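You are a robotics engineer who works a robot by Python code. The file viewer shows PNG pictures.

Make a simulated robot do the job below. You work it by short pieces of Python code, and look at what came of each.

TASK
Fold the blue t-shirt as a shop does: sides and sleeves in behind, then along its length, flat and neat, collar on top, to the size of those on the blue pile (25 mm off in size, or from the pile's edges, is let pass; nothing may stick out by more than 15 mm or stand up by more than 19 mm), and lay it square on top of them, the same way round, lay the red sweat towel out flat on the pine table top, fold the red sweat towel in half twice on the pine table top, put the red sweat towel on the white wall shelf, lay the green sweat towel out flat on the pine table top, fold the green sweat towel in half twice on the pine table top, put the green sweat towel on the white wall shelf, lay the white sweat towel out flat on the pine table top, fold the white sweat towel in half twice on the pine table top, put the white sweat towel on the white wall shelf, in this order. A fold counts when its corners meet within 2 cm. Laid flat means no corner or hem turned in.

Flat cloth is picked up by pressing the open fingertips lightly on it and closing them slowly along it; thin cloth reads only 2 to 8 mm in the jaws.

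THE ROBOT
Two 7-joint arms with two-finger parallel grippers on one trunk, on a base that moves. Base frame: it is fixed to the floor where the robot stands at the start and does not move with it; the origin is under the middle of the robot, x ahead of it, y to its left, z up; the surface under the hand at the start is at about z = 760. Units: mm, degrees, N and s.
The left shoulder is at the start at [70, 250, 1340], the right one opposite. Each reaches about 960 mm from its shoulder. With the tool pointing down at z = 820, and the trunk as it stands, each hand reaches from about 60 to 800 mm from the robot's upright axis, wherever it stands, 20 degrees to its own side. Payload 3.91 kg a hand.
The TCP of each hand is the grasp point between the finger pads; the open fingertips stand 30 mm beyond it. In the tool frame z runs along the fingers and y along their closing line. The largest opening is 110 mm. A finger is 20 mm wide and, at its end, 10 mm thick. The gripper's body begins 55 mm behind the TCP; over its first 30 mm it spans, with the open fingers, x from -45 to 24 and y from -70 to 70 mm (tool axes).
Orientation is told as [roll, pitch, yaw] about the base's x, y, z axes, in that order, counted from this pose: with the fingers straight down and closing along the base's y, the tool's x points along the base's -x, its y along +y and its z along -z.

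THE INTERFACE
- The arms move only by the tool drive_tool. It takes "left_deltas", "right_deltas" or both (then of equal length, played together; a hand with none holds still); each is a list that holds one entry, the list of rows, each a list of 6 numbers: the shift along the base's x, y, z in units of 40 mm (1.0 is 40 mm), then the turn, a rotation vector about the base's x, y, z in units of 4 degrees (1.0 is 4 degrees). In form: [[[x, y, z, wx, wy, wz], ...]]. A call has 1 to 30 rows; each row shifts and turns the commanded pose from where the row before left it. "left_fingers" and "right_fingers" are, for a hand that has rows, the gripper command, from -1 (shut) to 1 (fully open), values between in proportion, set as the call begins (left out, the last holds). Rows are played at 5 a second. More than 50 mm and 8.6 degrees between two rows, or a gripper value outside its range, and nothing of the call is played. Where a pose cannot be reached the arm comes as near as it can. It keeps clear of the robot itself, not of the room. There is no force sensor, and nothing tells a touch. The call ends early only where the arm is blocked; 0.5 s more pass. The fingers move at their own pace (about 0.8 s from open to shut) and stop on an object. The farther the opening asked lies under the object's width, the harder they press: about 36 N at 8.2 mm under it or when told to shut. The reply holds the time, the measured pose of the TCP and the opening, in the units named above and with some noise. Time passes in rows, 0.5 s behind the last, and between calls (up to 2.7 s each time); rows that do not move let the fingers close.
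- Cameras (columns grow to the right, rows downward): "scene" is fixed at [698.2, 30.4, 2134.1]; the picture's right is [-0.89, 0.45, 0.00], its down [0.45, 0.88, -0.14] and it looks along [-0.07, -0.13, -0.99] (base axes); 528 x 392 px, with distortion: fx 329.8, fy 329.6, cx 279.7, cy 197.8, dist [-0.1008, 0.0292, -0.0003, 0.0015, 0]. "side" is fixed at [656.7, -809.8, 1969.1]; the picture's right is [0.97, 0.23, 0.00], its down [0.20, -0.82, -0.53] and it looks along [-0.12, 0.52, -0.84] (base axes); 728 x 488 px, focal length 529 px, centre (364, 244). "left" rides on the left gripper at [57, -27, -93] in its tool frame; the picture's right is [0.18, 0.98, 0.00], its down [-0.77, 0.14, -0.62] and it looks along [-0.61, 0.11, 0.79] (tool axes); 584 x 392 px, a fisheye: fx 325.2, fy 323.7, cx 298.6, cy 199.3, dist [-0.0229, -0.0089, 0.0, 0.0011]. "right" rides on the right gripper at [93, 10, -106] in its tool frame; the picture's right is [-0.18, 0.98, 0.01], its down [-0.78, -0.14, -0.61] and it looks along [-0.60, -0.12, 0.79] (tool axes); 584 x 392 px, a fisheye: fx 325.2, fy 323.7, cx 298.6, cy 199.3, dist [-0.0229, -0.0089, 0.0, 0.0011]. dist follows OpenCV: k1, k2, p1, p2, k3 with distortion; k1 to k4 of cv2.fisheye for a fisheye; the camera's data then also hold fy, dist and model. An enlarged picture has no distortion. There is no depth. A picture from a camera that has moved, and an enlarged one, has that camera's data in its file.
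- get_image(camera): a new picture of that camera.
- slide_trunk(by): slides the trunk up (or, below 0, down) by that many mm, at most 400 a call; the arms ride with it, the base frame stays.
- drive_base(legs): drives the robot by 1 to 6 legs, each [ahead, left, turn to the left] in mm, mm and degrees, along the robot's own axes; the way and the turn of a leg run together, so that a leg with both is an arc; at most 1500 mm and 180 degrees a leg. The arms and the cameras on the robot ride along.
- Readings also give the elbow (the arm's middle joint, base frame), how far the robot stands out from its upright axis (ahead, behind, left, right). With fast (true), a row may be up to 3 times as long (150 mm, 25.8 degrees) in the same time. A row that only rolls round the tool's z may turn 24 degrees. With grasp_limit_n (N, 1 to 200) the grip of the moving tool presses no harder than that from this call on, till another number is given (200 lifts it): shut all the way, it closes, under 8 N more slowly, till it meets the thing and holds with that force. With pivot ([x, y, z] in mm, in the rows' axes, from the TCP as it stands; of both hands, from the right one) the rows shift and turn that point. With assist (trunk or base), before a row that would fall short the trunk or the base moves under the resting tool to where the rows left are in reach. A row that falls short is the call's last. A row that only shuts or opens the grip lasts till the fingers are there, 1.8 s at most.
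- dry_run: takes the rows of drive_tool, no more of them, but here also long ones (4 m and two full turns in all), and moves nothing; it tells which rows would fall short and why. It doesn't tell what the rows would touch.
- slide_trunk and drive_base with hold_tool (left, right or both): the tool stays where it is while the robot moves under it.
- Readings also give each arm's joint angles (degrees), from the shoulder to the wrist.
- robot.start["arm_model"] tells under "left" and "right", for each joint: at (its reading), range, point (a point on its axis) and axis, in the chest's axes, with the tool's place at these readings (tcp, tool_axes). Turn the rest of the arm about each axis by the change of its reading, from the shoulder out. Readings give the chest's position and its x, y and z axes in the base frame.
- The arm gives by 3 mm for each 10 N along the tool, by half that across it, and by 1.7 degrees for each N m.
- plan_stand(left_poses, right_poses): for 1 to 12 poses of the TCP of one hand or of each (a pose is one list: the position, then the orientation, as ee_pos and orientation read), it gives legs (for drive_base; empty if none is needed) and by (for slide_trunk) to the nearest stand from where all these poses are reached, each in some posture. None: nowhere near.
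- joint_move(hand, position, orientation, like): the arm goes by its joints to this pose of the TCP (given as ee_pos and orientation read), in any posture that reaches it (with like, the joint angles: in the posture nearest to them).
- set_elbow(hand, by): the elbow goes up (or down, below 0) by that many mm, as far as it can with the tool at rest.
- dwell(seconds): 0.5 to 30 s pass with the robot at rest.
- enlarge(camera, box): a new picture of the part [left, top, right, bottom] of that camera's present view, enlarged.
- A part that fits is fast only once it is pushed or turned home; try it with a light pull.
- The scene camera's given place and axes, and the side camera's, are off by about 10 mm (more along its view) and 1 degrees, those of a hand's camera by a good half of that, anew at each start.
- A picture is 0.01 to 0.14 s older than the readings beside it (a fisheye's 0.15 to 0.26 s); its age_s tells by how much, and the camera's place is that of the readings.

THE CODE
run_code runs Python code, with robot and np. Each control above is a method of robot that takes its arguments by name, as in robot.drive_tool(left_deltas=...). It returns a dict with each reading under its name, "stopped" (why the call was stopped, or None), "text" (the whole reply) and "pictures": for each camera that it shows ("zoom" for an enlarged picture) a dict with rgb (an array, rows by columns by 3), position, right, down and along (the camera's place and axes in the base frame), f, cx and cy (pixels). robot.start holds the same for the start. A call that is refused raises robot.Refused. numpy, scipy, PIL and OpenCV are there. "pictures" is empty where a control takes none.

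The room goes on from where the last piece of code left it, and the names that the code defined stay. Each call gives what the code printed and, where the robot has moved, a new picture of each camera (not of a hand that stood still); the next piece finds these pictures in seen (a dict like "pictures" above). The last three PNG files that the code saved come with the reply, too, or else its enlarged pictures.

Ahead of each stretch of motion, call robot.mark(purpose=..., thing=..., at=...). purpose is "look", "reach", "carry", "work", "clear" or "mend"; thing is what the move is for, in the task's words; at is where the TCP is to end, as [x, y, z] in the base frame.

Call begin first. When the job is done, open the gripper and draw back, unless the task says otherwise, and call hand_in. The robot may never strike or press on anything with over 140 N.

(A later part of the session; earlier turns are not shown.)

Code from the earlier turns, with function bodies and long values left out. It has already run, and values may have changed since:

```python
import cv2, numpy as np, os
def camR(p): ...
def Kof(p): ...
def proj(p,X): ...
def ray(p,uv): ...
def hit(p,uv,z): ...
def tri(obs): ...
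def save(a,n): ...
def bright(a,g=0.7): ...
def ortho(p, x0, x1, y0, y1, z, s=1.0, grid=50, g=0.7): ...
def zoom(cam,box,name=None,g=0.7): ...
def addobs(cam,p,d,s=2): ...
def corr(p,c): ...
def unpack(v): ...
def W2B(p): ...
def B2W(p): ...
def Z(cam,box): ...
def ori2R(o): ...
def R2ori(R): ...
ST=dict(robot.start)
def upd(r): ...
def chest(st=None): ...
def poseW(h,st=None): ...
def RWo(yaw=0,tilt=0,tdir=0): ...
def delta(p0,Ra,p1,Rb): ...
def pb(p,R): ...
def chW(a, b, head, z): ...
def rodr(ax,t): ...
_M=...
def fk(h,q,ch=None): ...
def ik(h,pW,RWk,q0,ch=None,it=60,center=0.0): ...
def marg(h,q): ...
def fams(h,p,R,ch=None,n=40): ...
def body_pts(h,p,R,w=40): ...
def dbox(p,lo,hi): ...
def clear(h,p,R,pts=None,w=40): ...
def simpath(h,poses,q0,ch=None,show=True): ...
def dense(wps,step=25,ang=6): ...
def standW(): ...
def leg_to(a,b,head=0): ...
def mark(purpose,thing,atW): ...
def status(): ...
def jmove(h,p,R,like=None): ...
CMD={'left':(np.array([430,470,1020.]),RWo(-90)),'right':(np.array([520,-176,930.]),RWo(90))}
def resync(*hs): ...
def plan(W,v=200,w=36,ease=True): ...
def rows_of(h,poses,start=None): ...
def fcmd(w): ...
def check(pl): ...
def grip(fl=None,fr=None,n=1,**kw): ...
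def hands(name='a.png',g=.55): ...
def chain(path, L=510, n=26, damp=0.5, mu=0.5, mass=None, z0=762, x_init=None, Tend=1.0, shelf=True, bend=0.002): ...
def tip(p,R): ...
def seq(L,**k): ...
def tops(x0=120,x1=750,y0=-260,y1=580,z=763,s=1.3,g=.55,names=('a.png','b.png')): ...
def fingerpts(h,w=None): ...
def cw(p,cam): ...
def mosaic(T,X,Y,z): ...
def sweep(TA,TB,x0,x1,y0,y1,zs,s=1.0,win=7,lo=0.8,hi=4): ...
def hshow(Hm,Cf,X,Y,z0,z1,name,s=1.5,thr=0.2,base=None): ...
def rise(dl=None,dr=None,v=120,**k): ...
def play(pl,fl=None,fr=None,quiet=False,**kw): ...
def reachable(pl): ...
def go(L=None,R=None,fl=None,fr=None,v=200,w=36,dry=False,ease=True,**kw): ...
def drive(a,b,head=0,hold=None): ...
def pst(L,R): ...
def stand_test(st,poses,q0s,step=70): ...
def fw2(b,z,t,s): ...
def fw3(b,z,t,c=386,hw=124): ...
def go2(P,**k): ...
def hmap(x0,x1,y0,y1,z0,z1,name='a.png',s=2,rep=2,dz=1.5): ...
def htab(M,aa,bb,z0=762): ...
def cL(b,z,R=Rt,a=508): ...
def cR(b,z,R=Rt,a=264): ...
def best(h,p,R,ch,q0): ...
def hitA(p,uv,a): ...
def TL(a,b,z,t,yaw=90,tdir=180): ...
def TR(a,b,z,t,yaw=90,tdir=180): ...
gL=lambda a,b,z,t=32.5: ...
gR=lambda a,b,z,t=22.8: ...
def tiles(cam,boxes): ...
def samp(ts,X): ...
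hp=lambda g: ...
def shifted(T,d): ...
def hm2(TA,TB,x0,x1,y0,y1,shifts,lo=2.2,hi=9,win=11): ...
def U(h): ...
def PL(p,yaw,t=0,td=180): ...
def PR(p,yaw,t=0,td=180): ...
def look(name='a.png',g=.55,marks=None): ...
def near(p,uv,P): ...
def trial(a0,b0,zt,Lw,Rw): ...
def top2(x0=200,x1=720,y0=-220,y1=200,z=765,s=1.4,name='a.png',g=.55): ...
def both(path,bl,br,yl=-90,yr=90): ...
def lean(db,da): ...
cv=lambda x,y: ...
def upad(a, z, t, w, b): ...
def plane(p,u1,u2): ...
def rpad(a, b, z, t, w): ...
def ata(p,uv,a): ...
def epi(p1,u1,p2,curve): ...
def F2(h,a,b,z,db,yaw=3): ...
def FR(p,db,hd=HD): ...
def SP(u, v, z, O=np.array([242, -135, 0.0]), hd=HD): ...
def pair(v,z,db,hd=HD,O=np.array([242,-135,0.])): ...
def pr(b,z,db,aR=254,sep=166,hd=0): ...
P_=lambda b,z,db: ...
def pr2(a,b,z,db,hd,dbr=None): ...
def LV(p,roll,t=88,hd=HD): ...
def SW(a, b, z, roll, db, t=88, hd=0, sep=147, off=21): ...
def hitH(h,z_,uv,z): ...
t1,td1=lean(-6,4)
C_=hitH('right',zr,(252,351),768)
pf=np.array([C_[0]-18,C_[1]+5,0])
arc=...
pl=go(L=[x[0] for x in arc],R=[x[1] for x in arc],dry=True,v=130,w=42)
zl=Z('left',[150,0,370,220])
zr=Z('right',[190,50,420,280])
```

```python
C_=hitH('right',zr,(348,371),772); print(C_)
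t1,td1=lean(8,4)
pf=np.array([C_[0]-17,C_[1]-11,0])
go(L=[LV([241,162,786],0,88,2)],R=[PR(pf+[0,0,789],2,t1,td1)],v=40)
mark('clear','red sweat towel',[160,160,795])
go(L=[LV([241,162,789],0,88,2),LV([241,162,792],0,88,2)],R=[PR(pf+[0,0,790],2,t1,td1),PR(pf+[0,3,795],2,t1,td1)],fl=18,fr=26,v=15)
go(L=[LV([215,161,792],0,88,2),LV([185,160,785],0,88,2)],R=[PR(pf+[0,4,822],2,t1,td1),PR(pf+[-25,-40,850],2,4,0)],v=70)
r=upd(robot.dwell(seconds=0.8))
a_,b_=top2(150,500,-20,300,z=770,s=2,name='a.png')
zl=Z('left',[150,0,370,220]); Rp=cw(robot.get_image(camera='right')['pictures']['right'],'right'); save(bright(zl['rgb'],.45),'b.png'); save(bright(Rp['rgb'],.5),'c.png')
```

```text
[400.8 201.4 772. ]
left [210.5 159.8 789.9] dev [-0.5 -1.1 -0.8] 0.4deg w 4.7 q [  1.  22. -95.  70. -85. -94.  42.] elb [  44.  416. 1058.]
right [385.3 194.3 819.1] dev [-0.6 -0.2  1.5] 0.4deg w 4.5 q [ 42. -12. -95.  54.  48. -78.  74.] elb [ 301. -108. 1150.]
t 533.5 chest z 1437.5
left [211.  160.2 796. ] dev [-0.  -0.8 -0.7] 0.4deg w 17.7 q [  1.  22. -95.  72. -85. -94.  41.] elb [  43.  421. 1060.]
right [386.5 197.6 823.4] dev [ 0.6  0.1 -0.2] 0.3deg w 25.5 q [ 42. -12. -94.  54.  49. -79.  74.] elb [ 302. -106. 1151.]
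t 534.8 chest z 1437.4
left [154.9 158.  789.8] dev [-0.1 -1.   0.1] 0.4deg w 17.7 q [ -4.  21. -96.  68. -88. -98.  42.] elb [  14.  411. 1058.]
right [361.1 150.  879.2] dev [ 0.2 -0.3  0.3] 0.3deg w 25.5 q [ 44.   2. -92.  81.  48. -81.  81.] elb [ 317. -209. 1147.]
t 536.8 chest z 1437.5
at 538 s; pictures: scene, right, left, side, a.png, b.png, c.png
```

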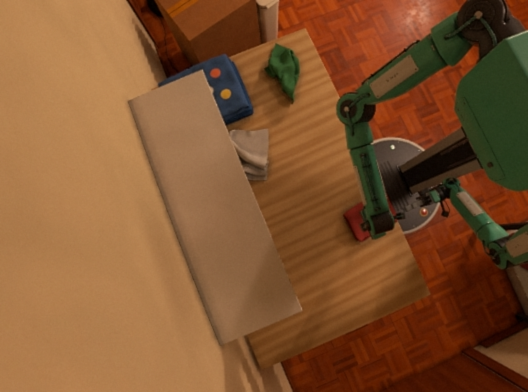

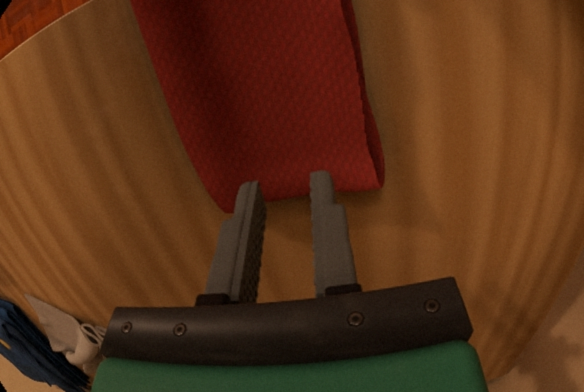

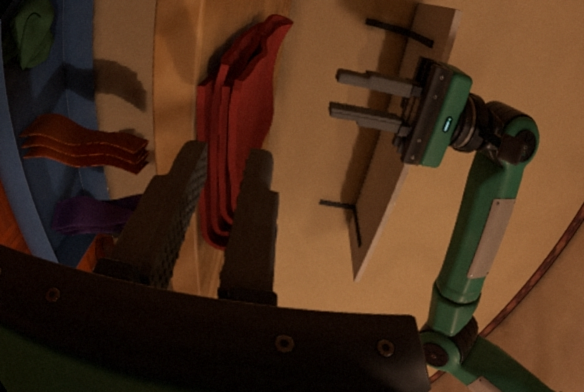

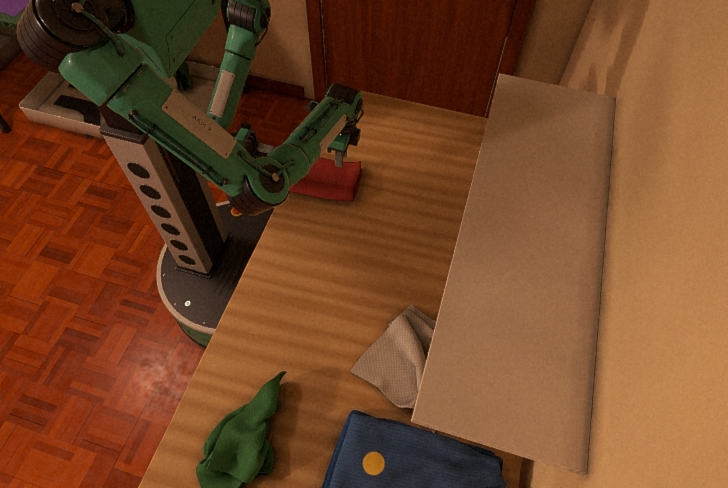

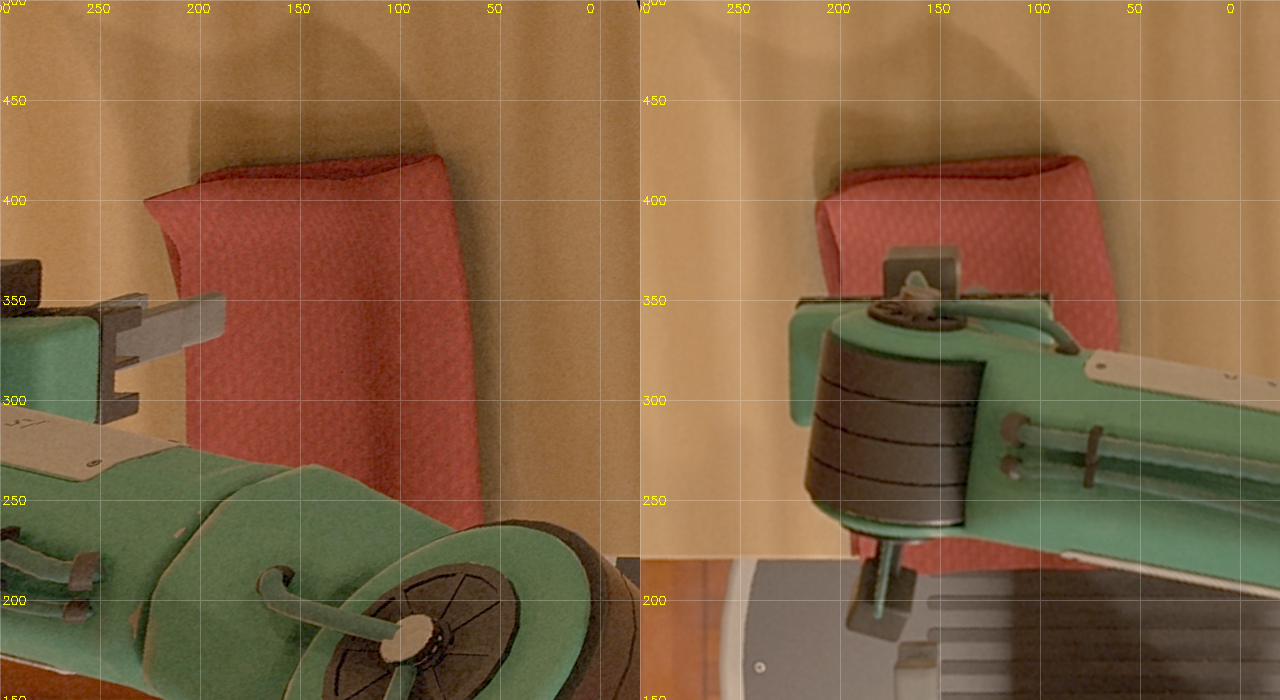

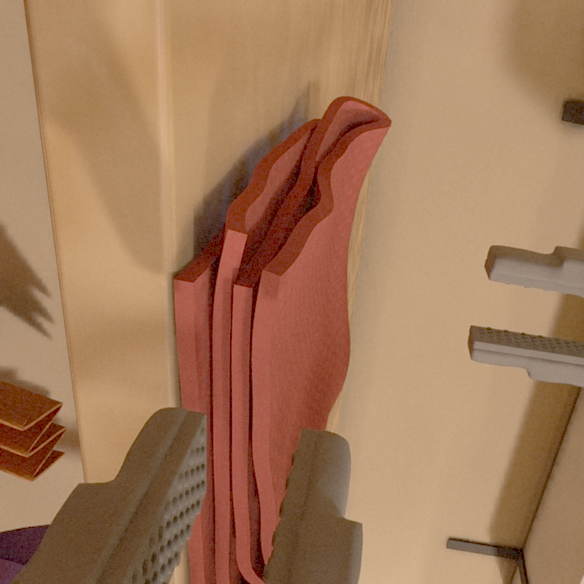

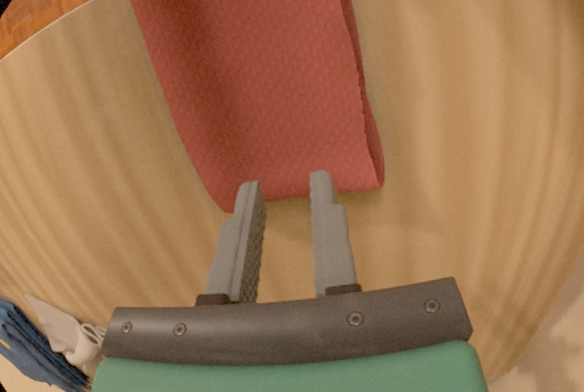

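```python
mark('work','red sweat towel',[403,150,806])
t1,td1=lean(0,4)
go(R=[PR([378,152,820],2,t1,td1),PR([384,152,792],2,t1,td1),PR([384,152,777],2,t1,td1)],fr=66,v=[90,70,35])
go(R=[PR([402,152,777],2,t1,td1)],v=30)
go(R=[PR([402,150,800],2,t1,td1),PR([392,125,835],2,t1,td1)],v=80)
r=upd(robot.dwell(seconds=1.2))
a_,b_=top2(150,500,-20,300,z=770,s=2,name='a.png')
zl=Z('left',[190,40,310,160]); save(bright(zl['rgb'],.45),'b.png')
zc=Z('scene',[376,214,406,244]); save(bright(zc['rgb'],.55),'c.png')
```

```text
right [386.1 152.3 807.3] dev [0.  0.3 1.4] 0.3deg w 65.5 q [ 41.  -2. -93.  65.  48. -72.  73.] elb [ 303. -178. 1136.]
t 539.4 chest z 1437.3
right [403.9 152.3 806.7] dev [-0.2  0.3  0.8] 0.3deg w 65.5 q [ 42.  -3. -92.  61.  49. -71.  71.] elb [ 306. -172. 1139.]
t 540.5 chest z 1437.3
right [394.  124.2 864.5] dev [-0.1 -0.8  0.6] 0.4deg w 65.5 q [ 45.   5. -91.  78.  50. -78.  76.] elb [ 323. -224. 1152.]
t 542.0 chest z 1437.0
at 543 s; pictures: scene, right, side, a.png, b.png, c.png
```

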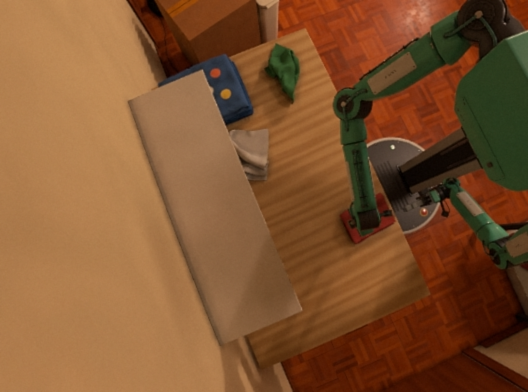

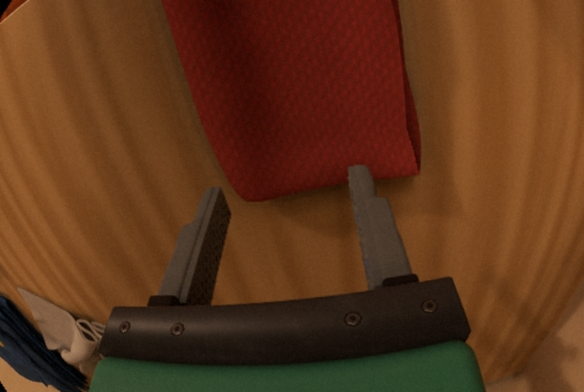

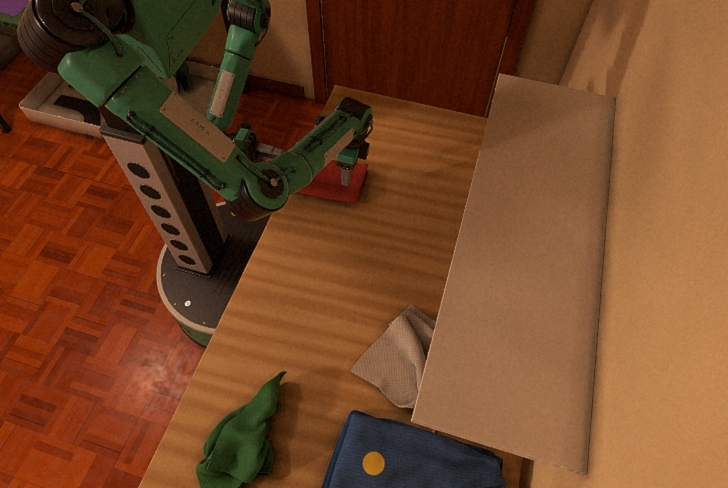

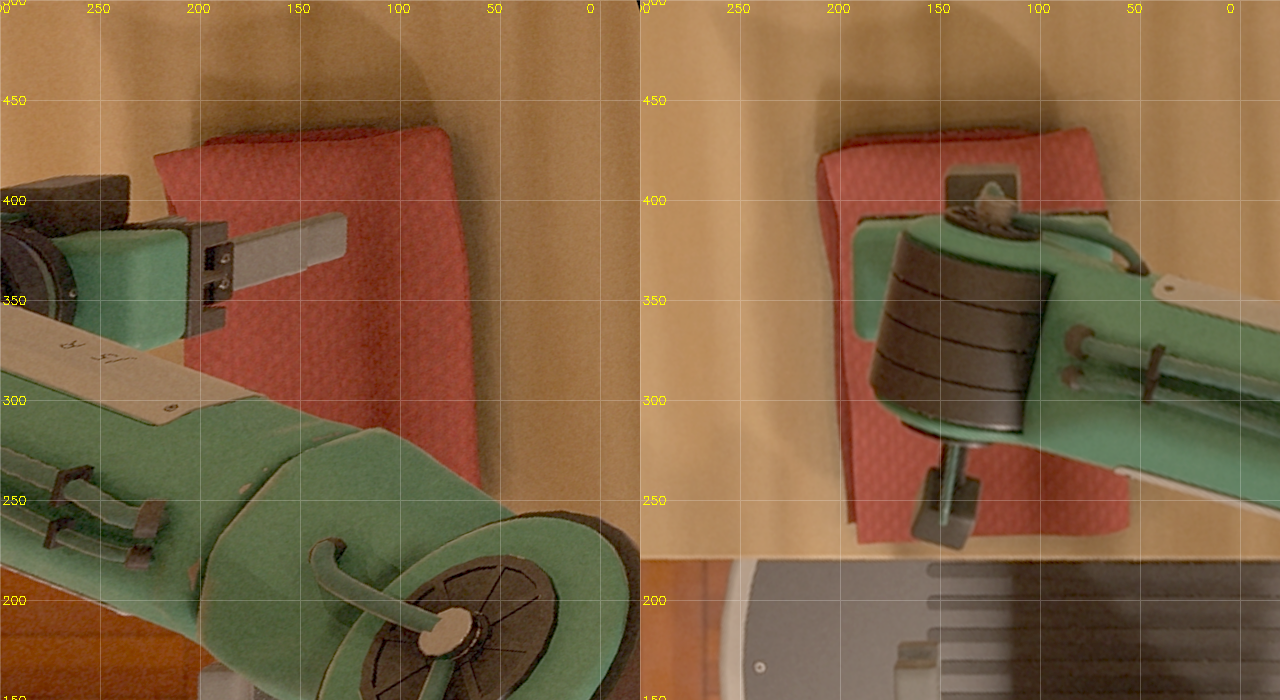

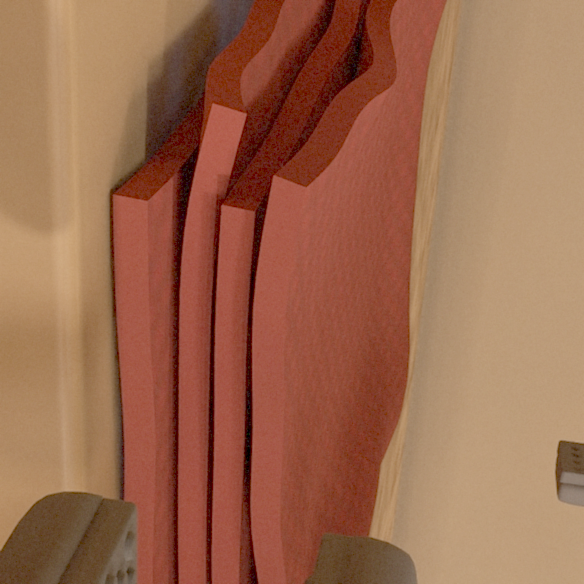

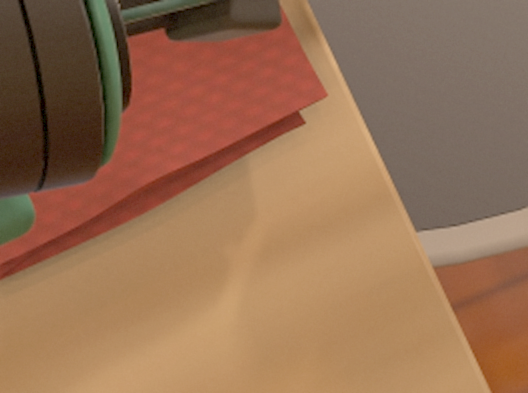

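```python
T_=tri([(zl,(307,186)),(zc,(327,96))]); S_=tri([(zl,(246,112)),(zc,(305,122))]); print('top',T_,'\n2nd',S_)
for n,uv in(('bottom',(148,199)),('3rd',(255,209))): print(n,[ata(zl,uv,a) for a in (228,232,236,240)])
```

```text
top (array([233.2, 190. , 784.5]), [array([ 0.1, -0.9]), array([-0.1, -0.3])]) 
2nd (array([240.1, 195.5, 775.5]), [array([ 0.1, -1.1]), array([-0.1, -0.4])])
bottom [array([228. , 186.3, 766.7]), array([232. , 185.2, 765.7]), array([236. , 184. , 764.7]), array([240. , 182.9, 763.7])]
3rd [array([228. , 187.5, 779.4]), array([232. , 186.4, 778.7]), array([236. , 185.3, 778. ]), array([240. , 184.1, 777.3])]
at 543 s; pictures: none, as the robot has not moved
```

```python
mark('work','red sweat towel',[243,150,806])
t1,td1=lean(0,5)
Rw=[PR([290,146,820],2,t1,td1),PR([241,151,798],2,t1,td1),PR([240,151,776],2,t1,td1)]
Lw=[LV([178,158,780],0,88,0),LV([168,156,772],0,88,0),LV([165,155,768],0,88,0)]
pl=go(L=Lw,R=Rw,dry=True,v=[160,120,35]); reachable(pl); play(pl,fl=46)
go(R=[PR([243,150,800],2,t1,td1),PR([300,138,806],2,t1,td1)],v=90)
r=upd(robot.dwell(seconds=1.0))
zl=Z('left',[190,40,330,180]); save(bright(zl['rgb'],.45),'b.png')
zr=Z('right',[150,0,450,300]); save(bright(zr['rgb'],.45),'c.png')
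```

```text
left err 0 margin 25 clear shelf/wall/table [603.3 806.2  86.5] q end [ -18.    17.2  -70.7   62.9 -110.3  -84.4   47.6] elbow [ -73.9  389.6 1065.6]
right err 0 margin 25 clear shelf/wall/table [279.1 546.4  63.8] q end [ 29.1   2.5 -93.7  81.   34.8 -78.3  84.7] elbow [ 235.1 -206.8 1087.8]
rows 10 dry: every row is in reach
left [134.  154.  772.4] dev [-1.  -1.  -0.3] 0.1deg w 45.7 q [ -4.  18. -98.  63. -88. -99.  46.] elb [   8.  395. 1053.]
right [242.7 151.1 806.4] dev [0.1 0.1 1.5] 0.2deg w 65.3 q [  34.    2. -100.   81.   39.  -76.   89.] elb [ 261. -205. 1102.]
t 545.5 chest z 1437.6
right [303.1 138.2 835.3] dev [0.5 0.2 0.4] 0.3deg w 65.5 q [ 38.   4. -96.  82.  44. -77.  84.] elb [ 290. -219. 1123.]
t 547.1 chest z 1437.7
at 548 s; pictures: scene, right, left, side, b.png, c.png
```

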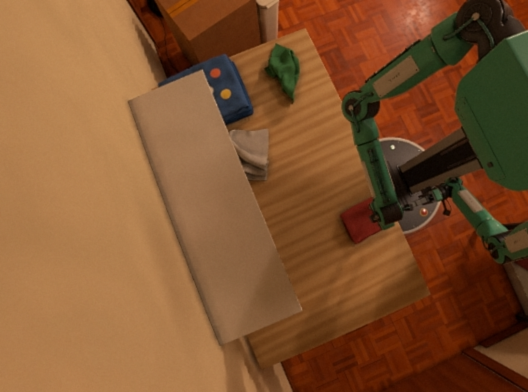

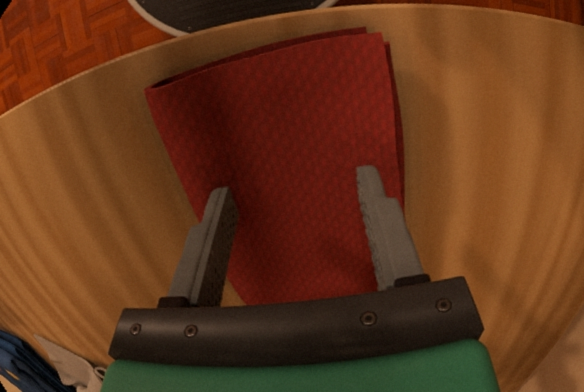

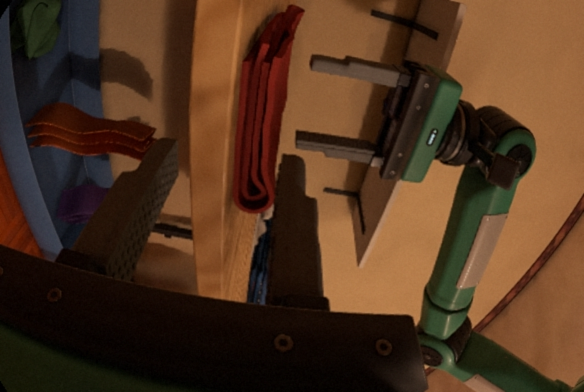

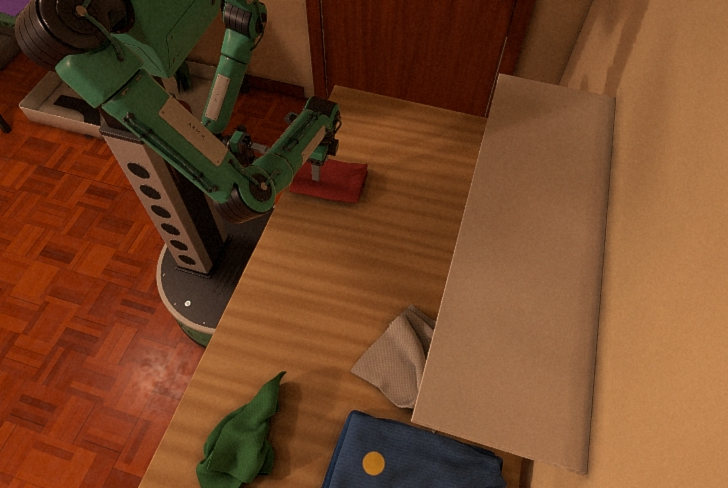

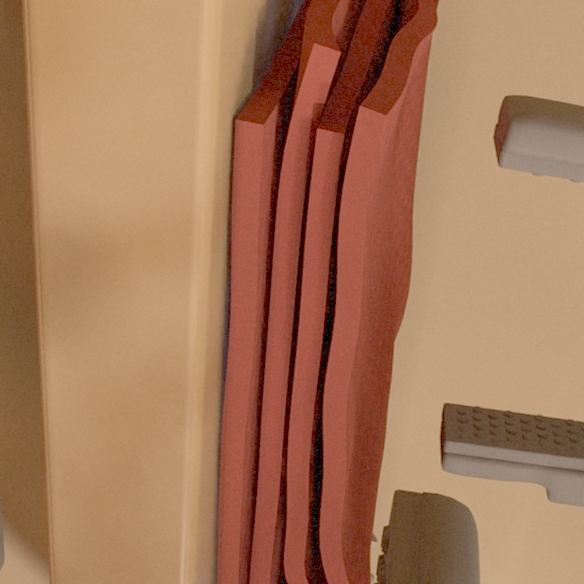

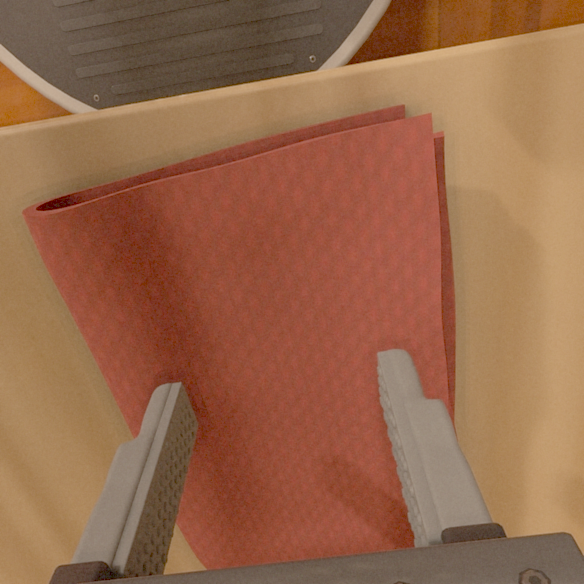

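```python
import inspect
status()
```

```text
left [134.2 153.8 772.5] ori [ 88.    0.  -90.1] w 45.7 q [ -4.5  18.4 -97.9  62.6 -88.3 -98.7  45.7] elb [   8.1  394.4 1054. ]
right [303.  138.2 835.3] ori [0.3 4.9 2.3] w 65.5 q [ 38.5   3.9 -96.   82.3  43.9 -77.2  84.2] elb [ 290.1 -219.4 1123. ]
stand [-30.2  36.3   0.1] chest z 1437.7 t 548.1 stopped None
at 548 s; pictures: none, as the robot has not moved
```

```python
top2(150,1000,-800,540,765,0.7,'a.png')
s1=robot.get_image(camera='side')['pictures']['side']; save(s1['rgb'],'b.png')
s2=robot.get_image(camera='scene')['pictures']['scene']; save(cv2.resize(s2['rgb'],None,fx=1.8,fy=1.8),'c.png')
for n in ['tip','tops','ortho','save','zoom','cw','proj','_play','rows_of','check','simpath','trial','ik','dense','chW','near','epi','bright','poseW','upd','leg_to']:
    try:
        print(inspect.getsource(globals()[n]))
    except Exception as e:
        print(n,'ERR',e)
```

```text
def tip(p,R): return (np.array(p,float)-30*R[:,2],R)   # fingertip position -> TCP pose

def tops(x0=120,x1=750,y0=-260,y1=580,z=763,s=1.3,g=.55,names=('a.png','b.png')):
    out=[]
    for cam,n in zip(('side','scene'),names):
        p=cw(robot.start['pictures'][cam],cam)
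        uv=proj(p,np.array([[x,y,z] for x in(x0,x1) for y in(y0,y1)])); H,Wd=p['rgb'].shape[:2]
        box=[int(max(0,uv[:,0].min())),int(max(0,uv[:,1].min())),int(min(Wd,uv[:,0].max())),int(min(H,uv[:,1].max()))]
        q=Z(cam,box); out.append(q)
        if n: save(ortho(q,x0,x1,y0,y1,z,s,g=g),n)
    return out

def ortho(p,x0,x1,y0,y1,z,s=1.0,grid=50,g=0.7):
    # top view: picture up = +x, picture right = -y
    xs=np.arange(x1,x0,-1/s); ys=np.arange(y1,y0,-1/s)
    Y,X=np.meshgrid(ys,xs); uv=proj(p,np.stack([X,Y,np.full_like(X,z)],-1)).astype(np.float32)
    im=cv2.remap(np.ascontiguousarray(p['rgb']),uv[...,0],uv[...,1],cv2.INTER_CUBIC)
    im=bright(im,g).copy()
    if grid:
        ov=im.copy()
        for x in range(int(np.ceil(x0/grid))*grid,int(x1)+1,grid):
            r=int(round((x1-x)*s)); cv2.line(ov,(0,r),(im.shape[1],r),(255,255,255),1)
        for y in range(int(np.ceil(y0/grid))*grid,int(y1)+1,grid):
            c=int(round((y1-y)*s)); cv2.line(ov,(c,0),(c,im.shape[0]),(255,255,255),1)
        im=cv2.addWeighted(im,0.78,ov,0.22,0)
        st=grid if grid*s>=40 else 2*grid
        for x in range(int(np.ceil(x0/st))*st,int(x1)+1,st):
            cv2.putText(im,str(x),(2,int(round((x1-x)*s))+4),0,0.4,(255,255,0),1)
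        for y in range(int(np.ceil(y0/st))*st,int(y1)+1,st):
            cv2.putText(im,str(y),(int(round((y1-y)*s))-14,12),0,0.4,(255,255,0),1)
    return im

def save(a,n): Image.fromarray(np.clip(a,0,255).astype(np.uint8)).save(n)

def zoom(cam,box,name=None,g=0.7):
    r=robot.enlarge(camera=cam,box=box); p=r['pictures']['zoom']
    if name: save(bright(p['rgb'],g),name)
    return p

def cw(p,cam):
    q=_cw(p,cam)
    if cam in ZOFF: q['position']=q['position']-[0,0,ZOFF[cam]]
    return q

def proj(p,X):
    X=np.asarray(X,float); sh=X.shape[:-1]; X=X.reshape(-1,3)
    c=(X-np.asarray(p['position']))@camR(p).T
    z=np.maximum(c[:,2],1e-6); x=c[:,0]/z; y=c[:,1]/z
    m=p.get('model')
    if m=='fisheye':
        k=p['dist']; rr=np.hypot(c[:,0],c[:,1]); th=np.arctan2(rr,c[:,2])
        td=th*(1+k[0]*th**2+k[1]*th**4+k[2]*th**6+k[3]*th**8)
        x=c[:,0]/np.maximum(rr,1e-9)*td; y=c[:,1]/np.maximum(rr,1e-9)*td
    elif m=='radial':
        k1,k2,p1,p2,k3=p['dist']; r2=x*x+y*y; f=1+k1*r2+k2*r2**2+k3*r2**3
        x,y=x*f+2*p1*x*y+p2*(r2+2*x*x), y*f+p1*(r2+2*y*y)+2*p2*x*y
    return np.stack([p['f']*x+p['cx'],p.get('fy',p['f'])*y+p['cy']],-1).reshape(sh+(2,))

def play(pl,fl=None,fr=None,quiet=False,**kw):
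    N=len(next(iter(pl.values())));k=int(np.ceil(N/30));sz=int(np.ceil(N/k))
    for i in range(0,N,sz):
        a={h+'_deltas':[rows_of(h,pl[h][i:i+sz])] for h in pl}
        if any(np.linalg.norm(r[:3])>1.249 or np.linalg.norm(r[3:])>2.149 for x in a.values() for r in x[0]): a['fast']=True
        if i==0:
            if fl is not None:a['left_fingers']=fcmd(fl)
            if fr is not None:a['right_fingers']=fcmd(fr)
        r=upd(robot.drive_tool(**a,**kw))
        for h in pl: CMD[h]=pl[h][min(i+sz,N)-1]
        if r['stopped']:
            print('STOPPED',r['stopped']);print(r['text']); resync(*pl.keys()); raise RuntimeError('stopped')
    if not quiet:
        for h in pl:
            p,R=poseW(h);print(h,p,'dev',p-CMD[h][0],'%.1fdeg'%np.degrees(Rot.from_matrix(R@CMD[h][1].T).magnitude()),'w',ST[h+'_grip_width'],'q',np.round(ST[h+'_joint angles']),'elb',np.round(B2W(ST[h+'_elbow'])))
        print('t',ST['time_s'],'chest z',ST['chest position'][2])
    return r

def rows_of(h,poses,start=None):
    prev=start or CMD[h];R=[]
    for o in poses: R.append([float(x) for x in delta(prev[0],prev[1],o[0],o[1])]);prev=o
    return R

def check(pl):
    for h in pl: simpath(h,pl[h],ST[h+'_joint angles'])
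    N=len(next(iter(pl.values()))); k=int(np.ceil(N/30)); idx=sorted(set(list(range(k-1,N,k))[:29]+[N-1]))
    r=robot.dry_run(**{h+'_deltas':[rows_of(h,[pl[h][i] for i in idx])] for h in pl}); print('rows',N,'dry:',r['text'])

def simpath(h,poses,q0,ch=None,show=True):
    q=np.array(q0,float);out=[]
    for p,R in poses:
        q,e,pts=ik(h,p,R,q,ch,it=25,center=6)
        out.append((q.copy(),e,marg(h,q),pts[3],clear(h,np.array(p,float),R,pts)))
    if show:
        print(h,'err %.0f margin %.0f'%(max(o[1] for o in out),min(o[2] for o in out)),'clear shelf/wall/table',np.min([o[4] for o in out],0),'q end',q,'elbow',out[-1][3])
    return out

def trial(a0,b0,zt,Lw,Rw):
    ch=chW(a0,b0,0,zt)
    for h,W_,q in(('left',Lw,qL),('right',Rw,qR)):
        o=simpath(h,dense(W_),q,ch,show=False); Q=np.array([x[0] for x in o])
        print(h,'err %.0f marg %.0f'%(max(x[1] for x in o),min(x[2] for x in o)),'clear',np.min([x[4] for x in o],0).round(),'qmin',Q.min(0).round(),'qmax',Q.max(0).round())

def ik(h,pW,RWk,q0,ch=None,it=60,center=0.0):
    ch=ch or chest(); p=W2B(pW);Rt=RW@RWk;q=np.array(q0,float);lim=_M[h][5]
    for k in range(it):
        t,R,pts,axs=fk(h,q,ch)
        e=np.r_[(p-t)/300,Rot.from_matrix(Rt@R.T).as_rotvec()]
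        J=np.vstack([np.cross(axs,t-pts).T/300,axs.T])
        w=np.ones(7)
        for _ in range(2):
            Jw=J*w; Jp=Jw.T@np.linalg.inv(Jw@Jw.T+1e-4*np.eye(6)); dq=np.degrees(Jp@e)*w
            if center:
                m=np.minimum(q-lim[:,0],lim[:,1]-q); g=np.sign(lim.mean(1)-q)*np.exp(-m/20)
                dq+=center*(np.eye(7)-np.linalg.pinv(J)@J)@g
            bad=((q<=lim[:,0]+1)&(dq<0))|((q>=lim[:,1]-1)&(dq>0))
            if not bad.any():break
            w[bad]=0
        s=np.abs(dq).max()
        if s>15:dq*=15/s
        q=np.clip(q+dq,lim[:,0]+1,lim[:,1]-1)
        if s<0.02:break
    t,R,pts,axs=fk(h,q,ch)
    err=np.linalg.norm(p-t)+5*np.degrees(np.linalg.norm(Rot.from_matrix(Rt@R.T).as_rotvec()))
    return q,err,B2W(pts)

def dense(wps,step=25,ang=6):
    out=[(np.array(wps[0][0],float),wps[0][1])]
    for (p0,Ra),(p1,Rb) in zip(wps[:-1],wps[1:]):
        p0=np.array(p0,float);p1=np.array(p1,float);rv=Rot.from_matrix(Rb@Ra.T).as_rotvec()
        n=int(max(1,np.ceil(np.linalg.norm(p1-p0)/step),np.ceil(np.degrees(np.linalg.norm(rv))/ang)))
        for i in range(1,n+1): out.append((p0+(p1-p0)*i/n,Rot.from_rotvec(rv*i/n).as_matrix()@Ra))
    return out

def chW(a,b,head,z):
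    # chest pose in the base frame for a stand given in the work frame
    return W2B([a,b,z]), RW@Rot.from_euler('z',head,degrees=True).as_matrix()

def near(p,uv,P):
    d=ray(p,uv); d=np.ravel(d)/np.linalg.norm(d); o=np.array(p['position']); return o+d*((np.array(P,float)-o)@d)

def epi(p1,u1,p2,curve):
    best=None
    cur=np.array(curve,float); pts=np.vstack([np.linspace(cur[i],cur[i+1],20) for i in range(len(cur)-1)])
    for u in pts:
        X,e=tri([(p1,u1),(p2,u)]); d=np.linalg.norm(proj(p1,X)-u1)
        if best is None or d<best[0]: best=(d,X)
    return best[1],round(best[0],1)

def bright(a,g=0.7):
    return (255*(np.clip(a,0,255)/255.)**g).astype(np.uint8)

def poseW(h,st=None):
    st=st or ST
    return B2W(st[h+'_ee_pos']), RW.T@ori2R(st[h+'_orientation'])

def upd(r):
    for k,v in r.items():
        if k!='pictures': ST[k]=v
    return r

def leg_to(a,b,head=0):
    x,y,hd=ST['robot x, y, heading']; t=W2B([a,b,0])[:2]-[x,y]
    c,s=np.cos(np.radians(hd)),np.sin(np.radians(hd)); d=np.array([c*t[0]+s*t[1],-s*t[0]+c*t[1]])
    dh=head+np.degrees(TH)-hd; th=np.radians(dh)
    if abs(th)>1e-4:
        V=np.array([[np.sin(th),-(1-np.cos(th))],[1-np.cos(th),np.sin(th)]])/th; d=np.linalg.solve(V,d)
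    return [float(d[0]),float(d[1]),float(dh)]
at 548 s; pictures: a.png, b.png, c.png
```

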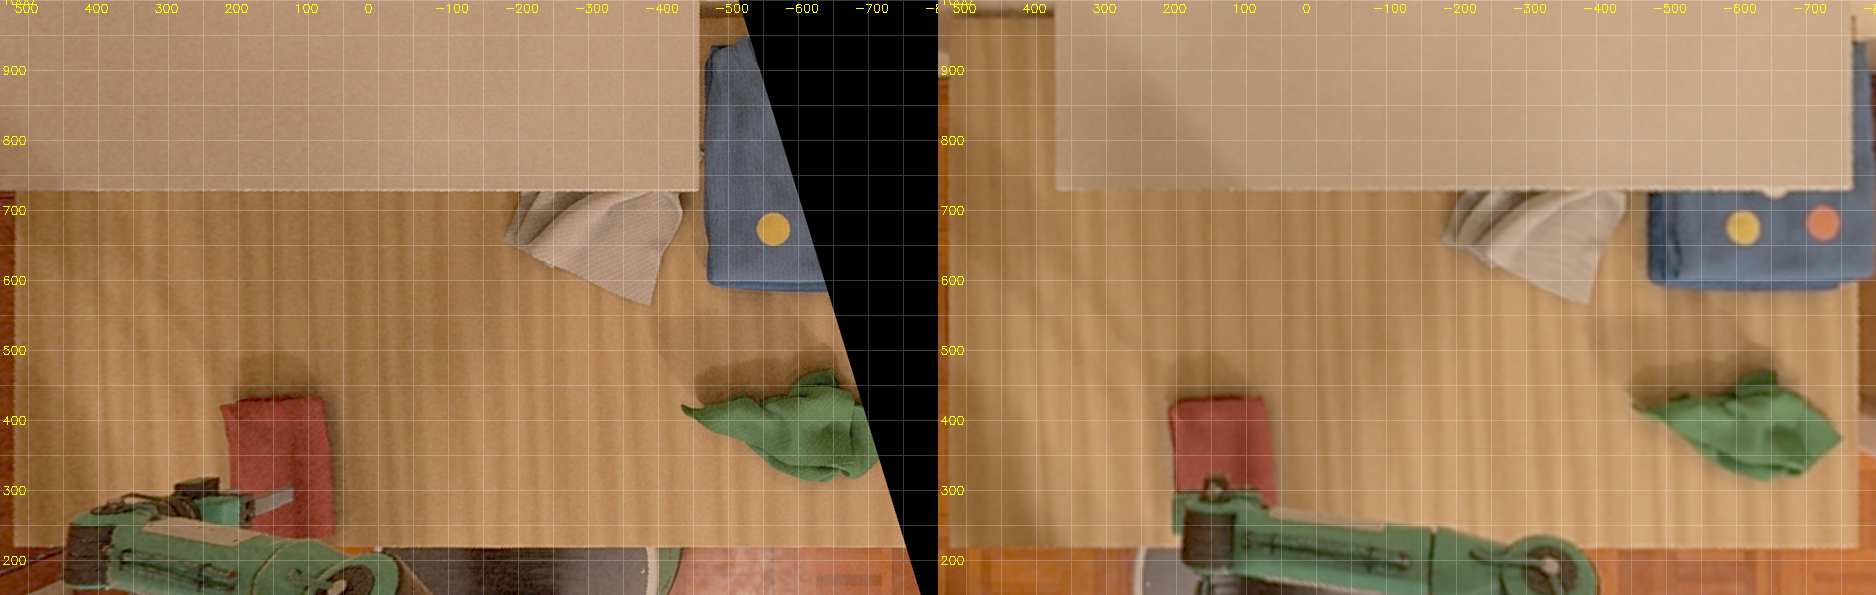

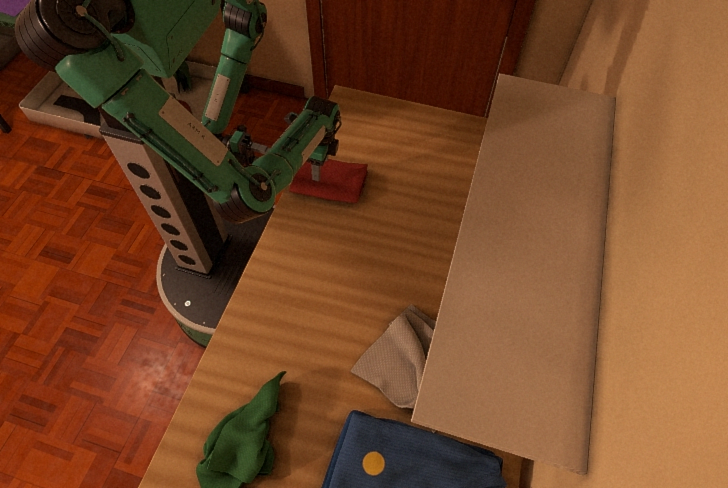

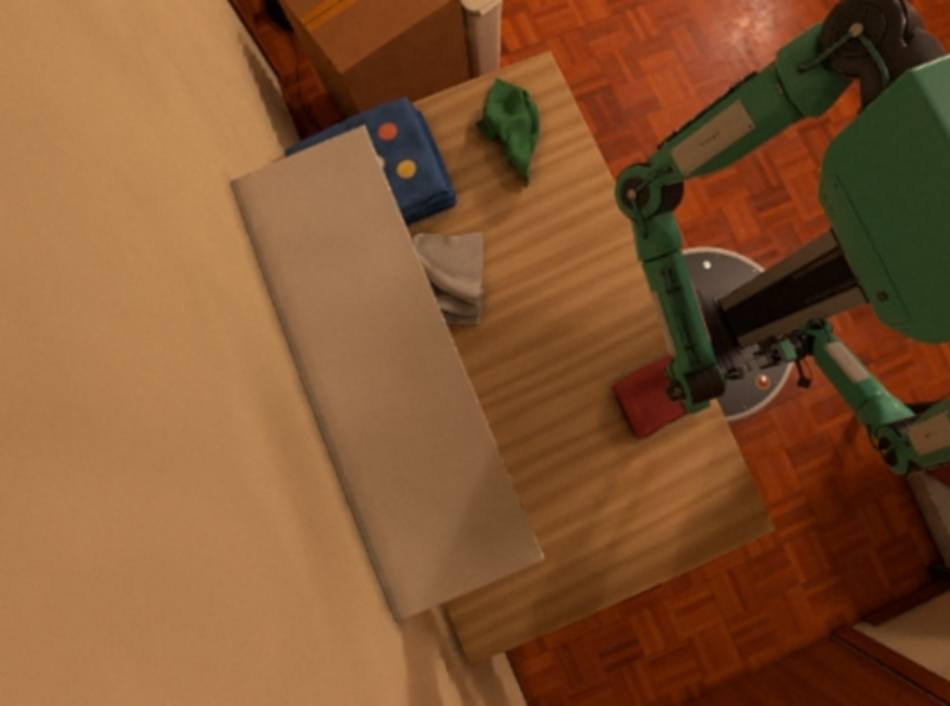

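```python
t5=lean(0,5)
mark('work','red sweat towel',PR([255,138,776.5],2,*t5)[0])
go(R=[PR([301,138,776.5],2,*t5)],v=90)
go(R=[PR([255,138,776.5],2,*t5)],v=70)
zl,zr=look('a.png')
top2(130,480,-20,280,770,2.0,'b.png')
```

```text
right [303.7 137.5 807.1] dev [ 0.1 -0.5  1.7] 0.3deg w 65.5 q [ 37.   3. -96.  77.  43. -74.  82.] elb [ 281. -212. 1116.]
t 548.9 chest z 1437.8
right [259.5 138.2 806.8] dev [1.8 0.2 1.4] 0.5deg w 65.4 q [ 34.   4. -99.  82.  40. -75.  87.] elb [ 267. -217. 1107.]
t 550.3 chest z 1437.8
at 550 s; pictures: scene, right, side, a.png, b.png
```

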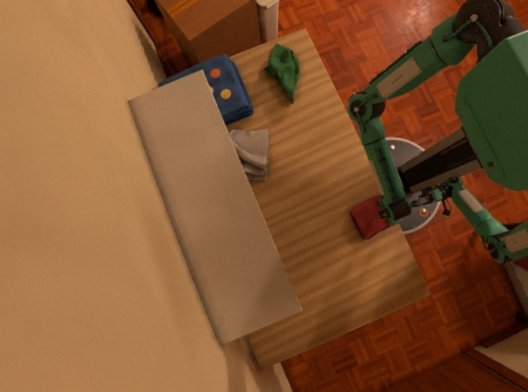

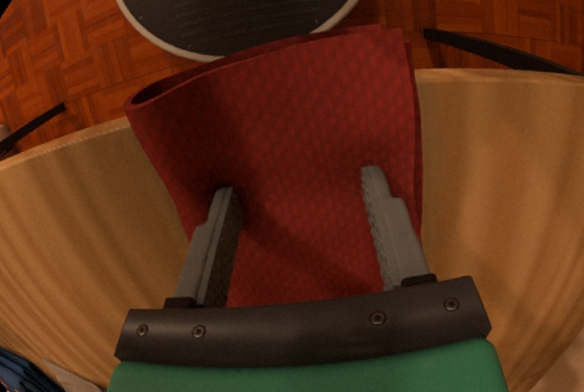

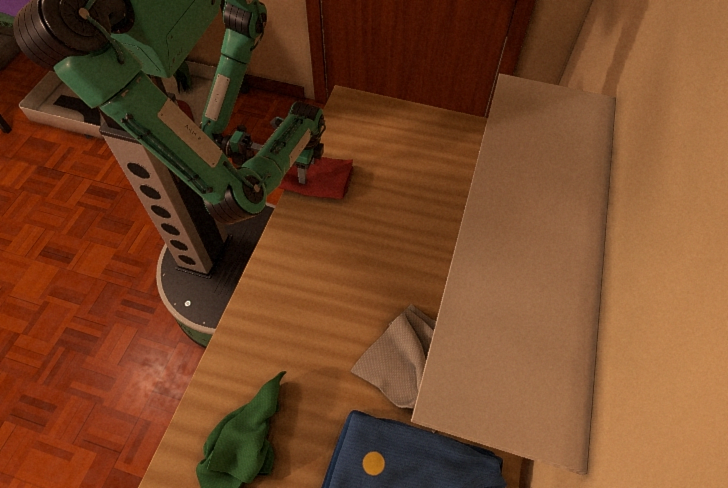

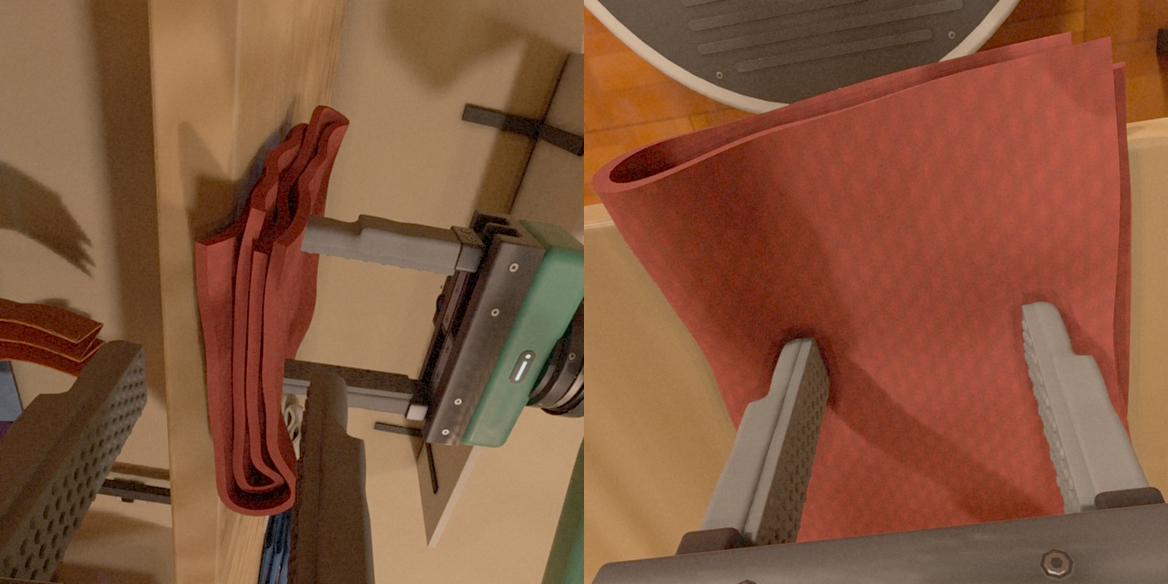

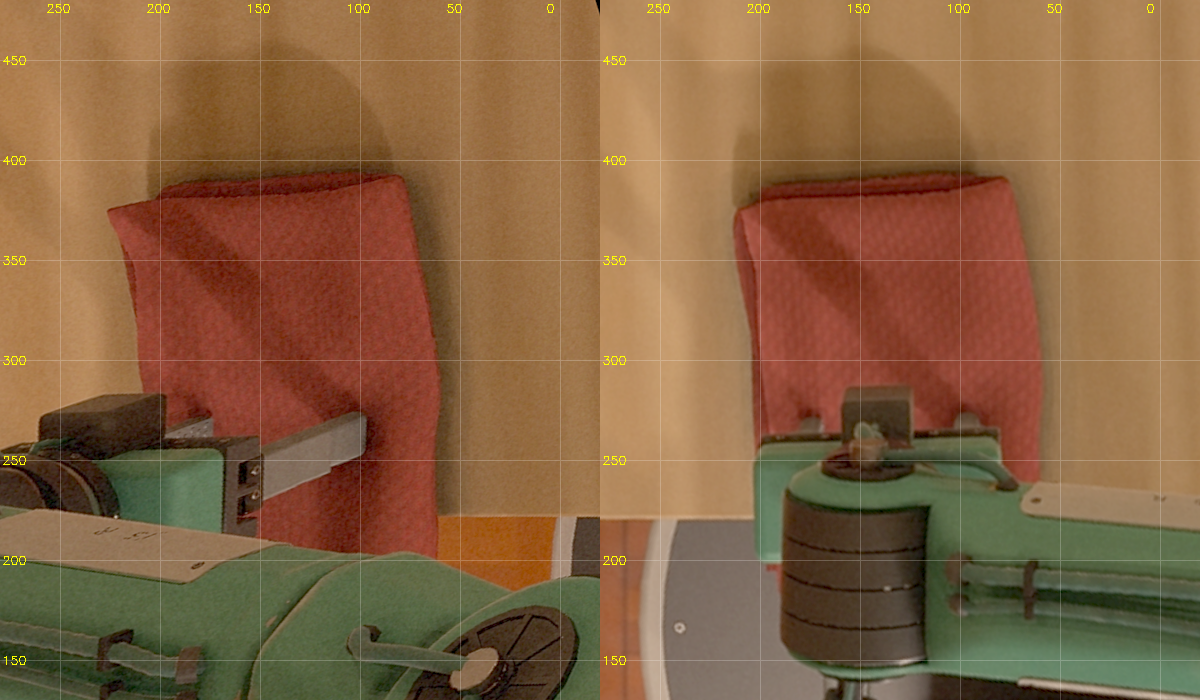

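```python
for uv in [(198,243),(207,330),(218,470),(255,513),(268,252),(280,370),(294,470)]: print(uv,ata(zl,uv,189))
for uv in [(1072-584,33),(1110-584,38),(1125-584,62),(900-584,85),(750-584,140),(610-584,190)]: print(uv,hitH('right',zr,uv,775))
bS=150
Lw=[LV([215,140,769],0,88,0),LV([245,140,850],0,82,0),LV([320,141,950],0,72,0),LV([410,143,1060],0,70,0),LV([540,146,1270],0,70,0),LV([690,bS,1350],0,70,0),LV([900,bS,1345],0,70,0),LV([925,bS,1310],0,70,0),LV([870,bS,1245],0,72,0),LV([815,bS,1195],0,76,0),LV([785,bS,1160],0,82,0),LV([780,bS,1138],0,88,0)]
pl=go(L=Lw,dry=True)
o=simpath('left',dense([CMD['left']]+Lw),ST['left_joint angles'],show=False)
for x in o[::5]: print(x[0].round(),round(x[1]),round(x[2]),x[3].round(),np.round(x[4]))
print(_M['left'][5].T)
```

```text
(198, 243) [189.  185.5 754.9]
(207, 330) [189.  158.8 758. ]
(218, 470) [189.   99.4 763.3]
(255, 513) [189.   78.1 779.6]
(268, 252) [189.  186.7 774.9]
(280, 370) [189.  148.9 782.5]
(294, 470) [189.  105.6 792.7]
(488, 33) [176.  185.7 775. ]
(526, 38) [178.3 194.6 775. ]
(541, 62) [183.8 198.5 775. ]
(316, 85) [181.  143.4 775. ]
(166, 140) [188. 102. 775.]
(26, 190) [194.7  58.9 775. ]
left err 0 margin 8 clear shelf/wall/table [-6.7 58.8 43.3] q end [ 46.2  22.4 -66.6  80.9 -39.8 -51.    2.4] elbow [ 316.2  426.9 1182.6]
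rows 35 dry: left hand would fall short: row 3, 4, 5, 6, 7, 8, 9, 10, 11, 12, 13, 14, 15, 16, 17, 18 (row 3: the arm would meet the other arm; short by 27.0 mm and 2.0 degrees; another posture of the arm reaches the last pose; with assist the robot looks for a place from which the rows are in reach)
[-11.  18. -84.  63. -99. -91.  46.] 0 24 [ -33.  398. 1058.] [629. 826. 106.]
[ -15.   21.  -70.   78. -103.  -76.   37.] 0 39 [ -54.  418. 1069.] [550. 759.  47.]
[-16.  28. -66. 104. -87. -67.  14.] 0 40 [ -51.  464. 1088.] [462. 703. 101.]
[-11.  30. -60. 120. -66. -65.  -8.] 0 24 [ -21.  474. 1086.] [370. 632. 191.]
[ -1.  27. -54. 130. -46. -71. -26.] 0 14 [  42.  458. 1074.] [289. 559. 288.]
[ 12.  21. -47. 135. -30. -81. -42.] 0 9 [ 129.  420. 1069.] [245. 494. 255.]
[ 30.  17. -41. 131. -15. -90. -49.] 0 13 [ 243.  395. 1109.] [221. 420. 281.]
[ 52.  23. -47. 115.   1. -86. -39.] 0 29 [ 340.  436. 1217.] [207. 313. 389.]
[ 67.  25. -60.  94.  10. -71. -31.] 0 44 [ 385.  442. 1304.] [202. 198. 476.]
[ 77.  17. -67.  65.  16. -54. -32.] 0 40 [ 419.  390. 1357.] [195.  82. 529.]
[ 70.  18. -70.  68.   6. -51. -23.] 0 41 [ 403.  400. 1311.] [109.  99. 466.]
[ 59.  23. -70.  82. -10. -54. -13.] 0 46 [ 363.  433. 1249.] [ 35. 170. 391.]
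[[ -66.  -23. -147.    2. -164. -115. -172.]
 [ 170.  147.  147.  144.  164.  115.  172.]]
at 550 s; pictures: scene, side
```

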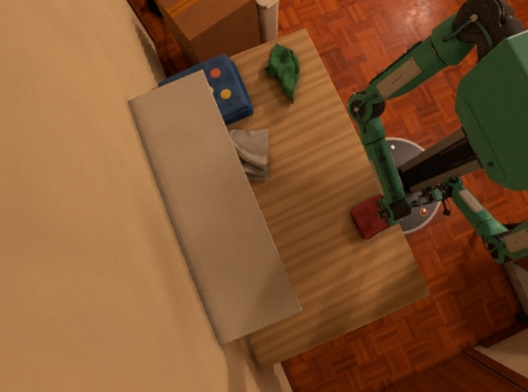

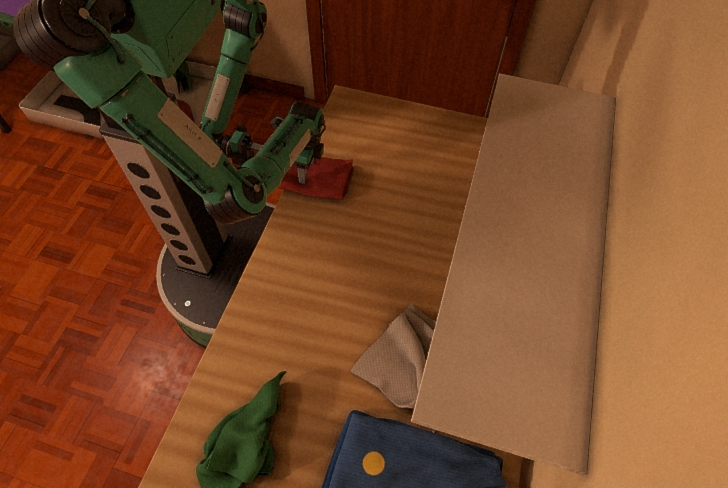

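```python
g=LV([214,143,770],0,88,0)
mark('reach','red sweat towel',g[0])
pl=go(L=[LV([180,144,770],0,88,0),g],v=60,dry=True)
go(L=[LV([180,144,770],0,88,0),g],v=60,fl=50)
zl,zr=look('a.png')
```

```text
left err 0 margin 24 clear shelf/wall/table [584.7 777.   57.3] q end [ -13.9   16.5  -70.9   64.  -107.3  -81.1   45.6] elbow [ -47.7  385.7 1058.2]
rows 6 dry: every row is in reach
left [184.  142.1 774.1] dev [ 0.  -0.9 -0.6] 0.2deg w 49.7 q [ -1.  18. -96.  64. -87. -95.  44.] elb [  31.  393. 1052.]
t 551.8 chest z 1437.8
at 552 s; pictures: scene, left, side, a.png
```

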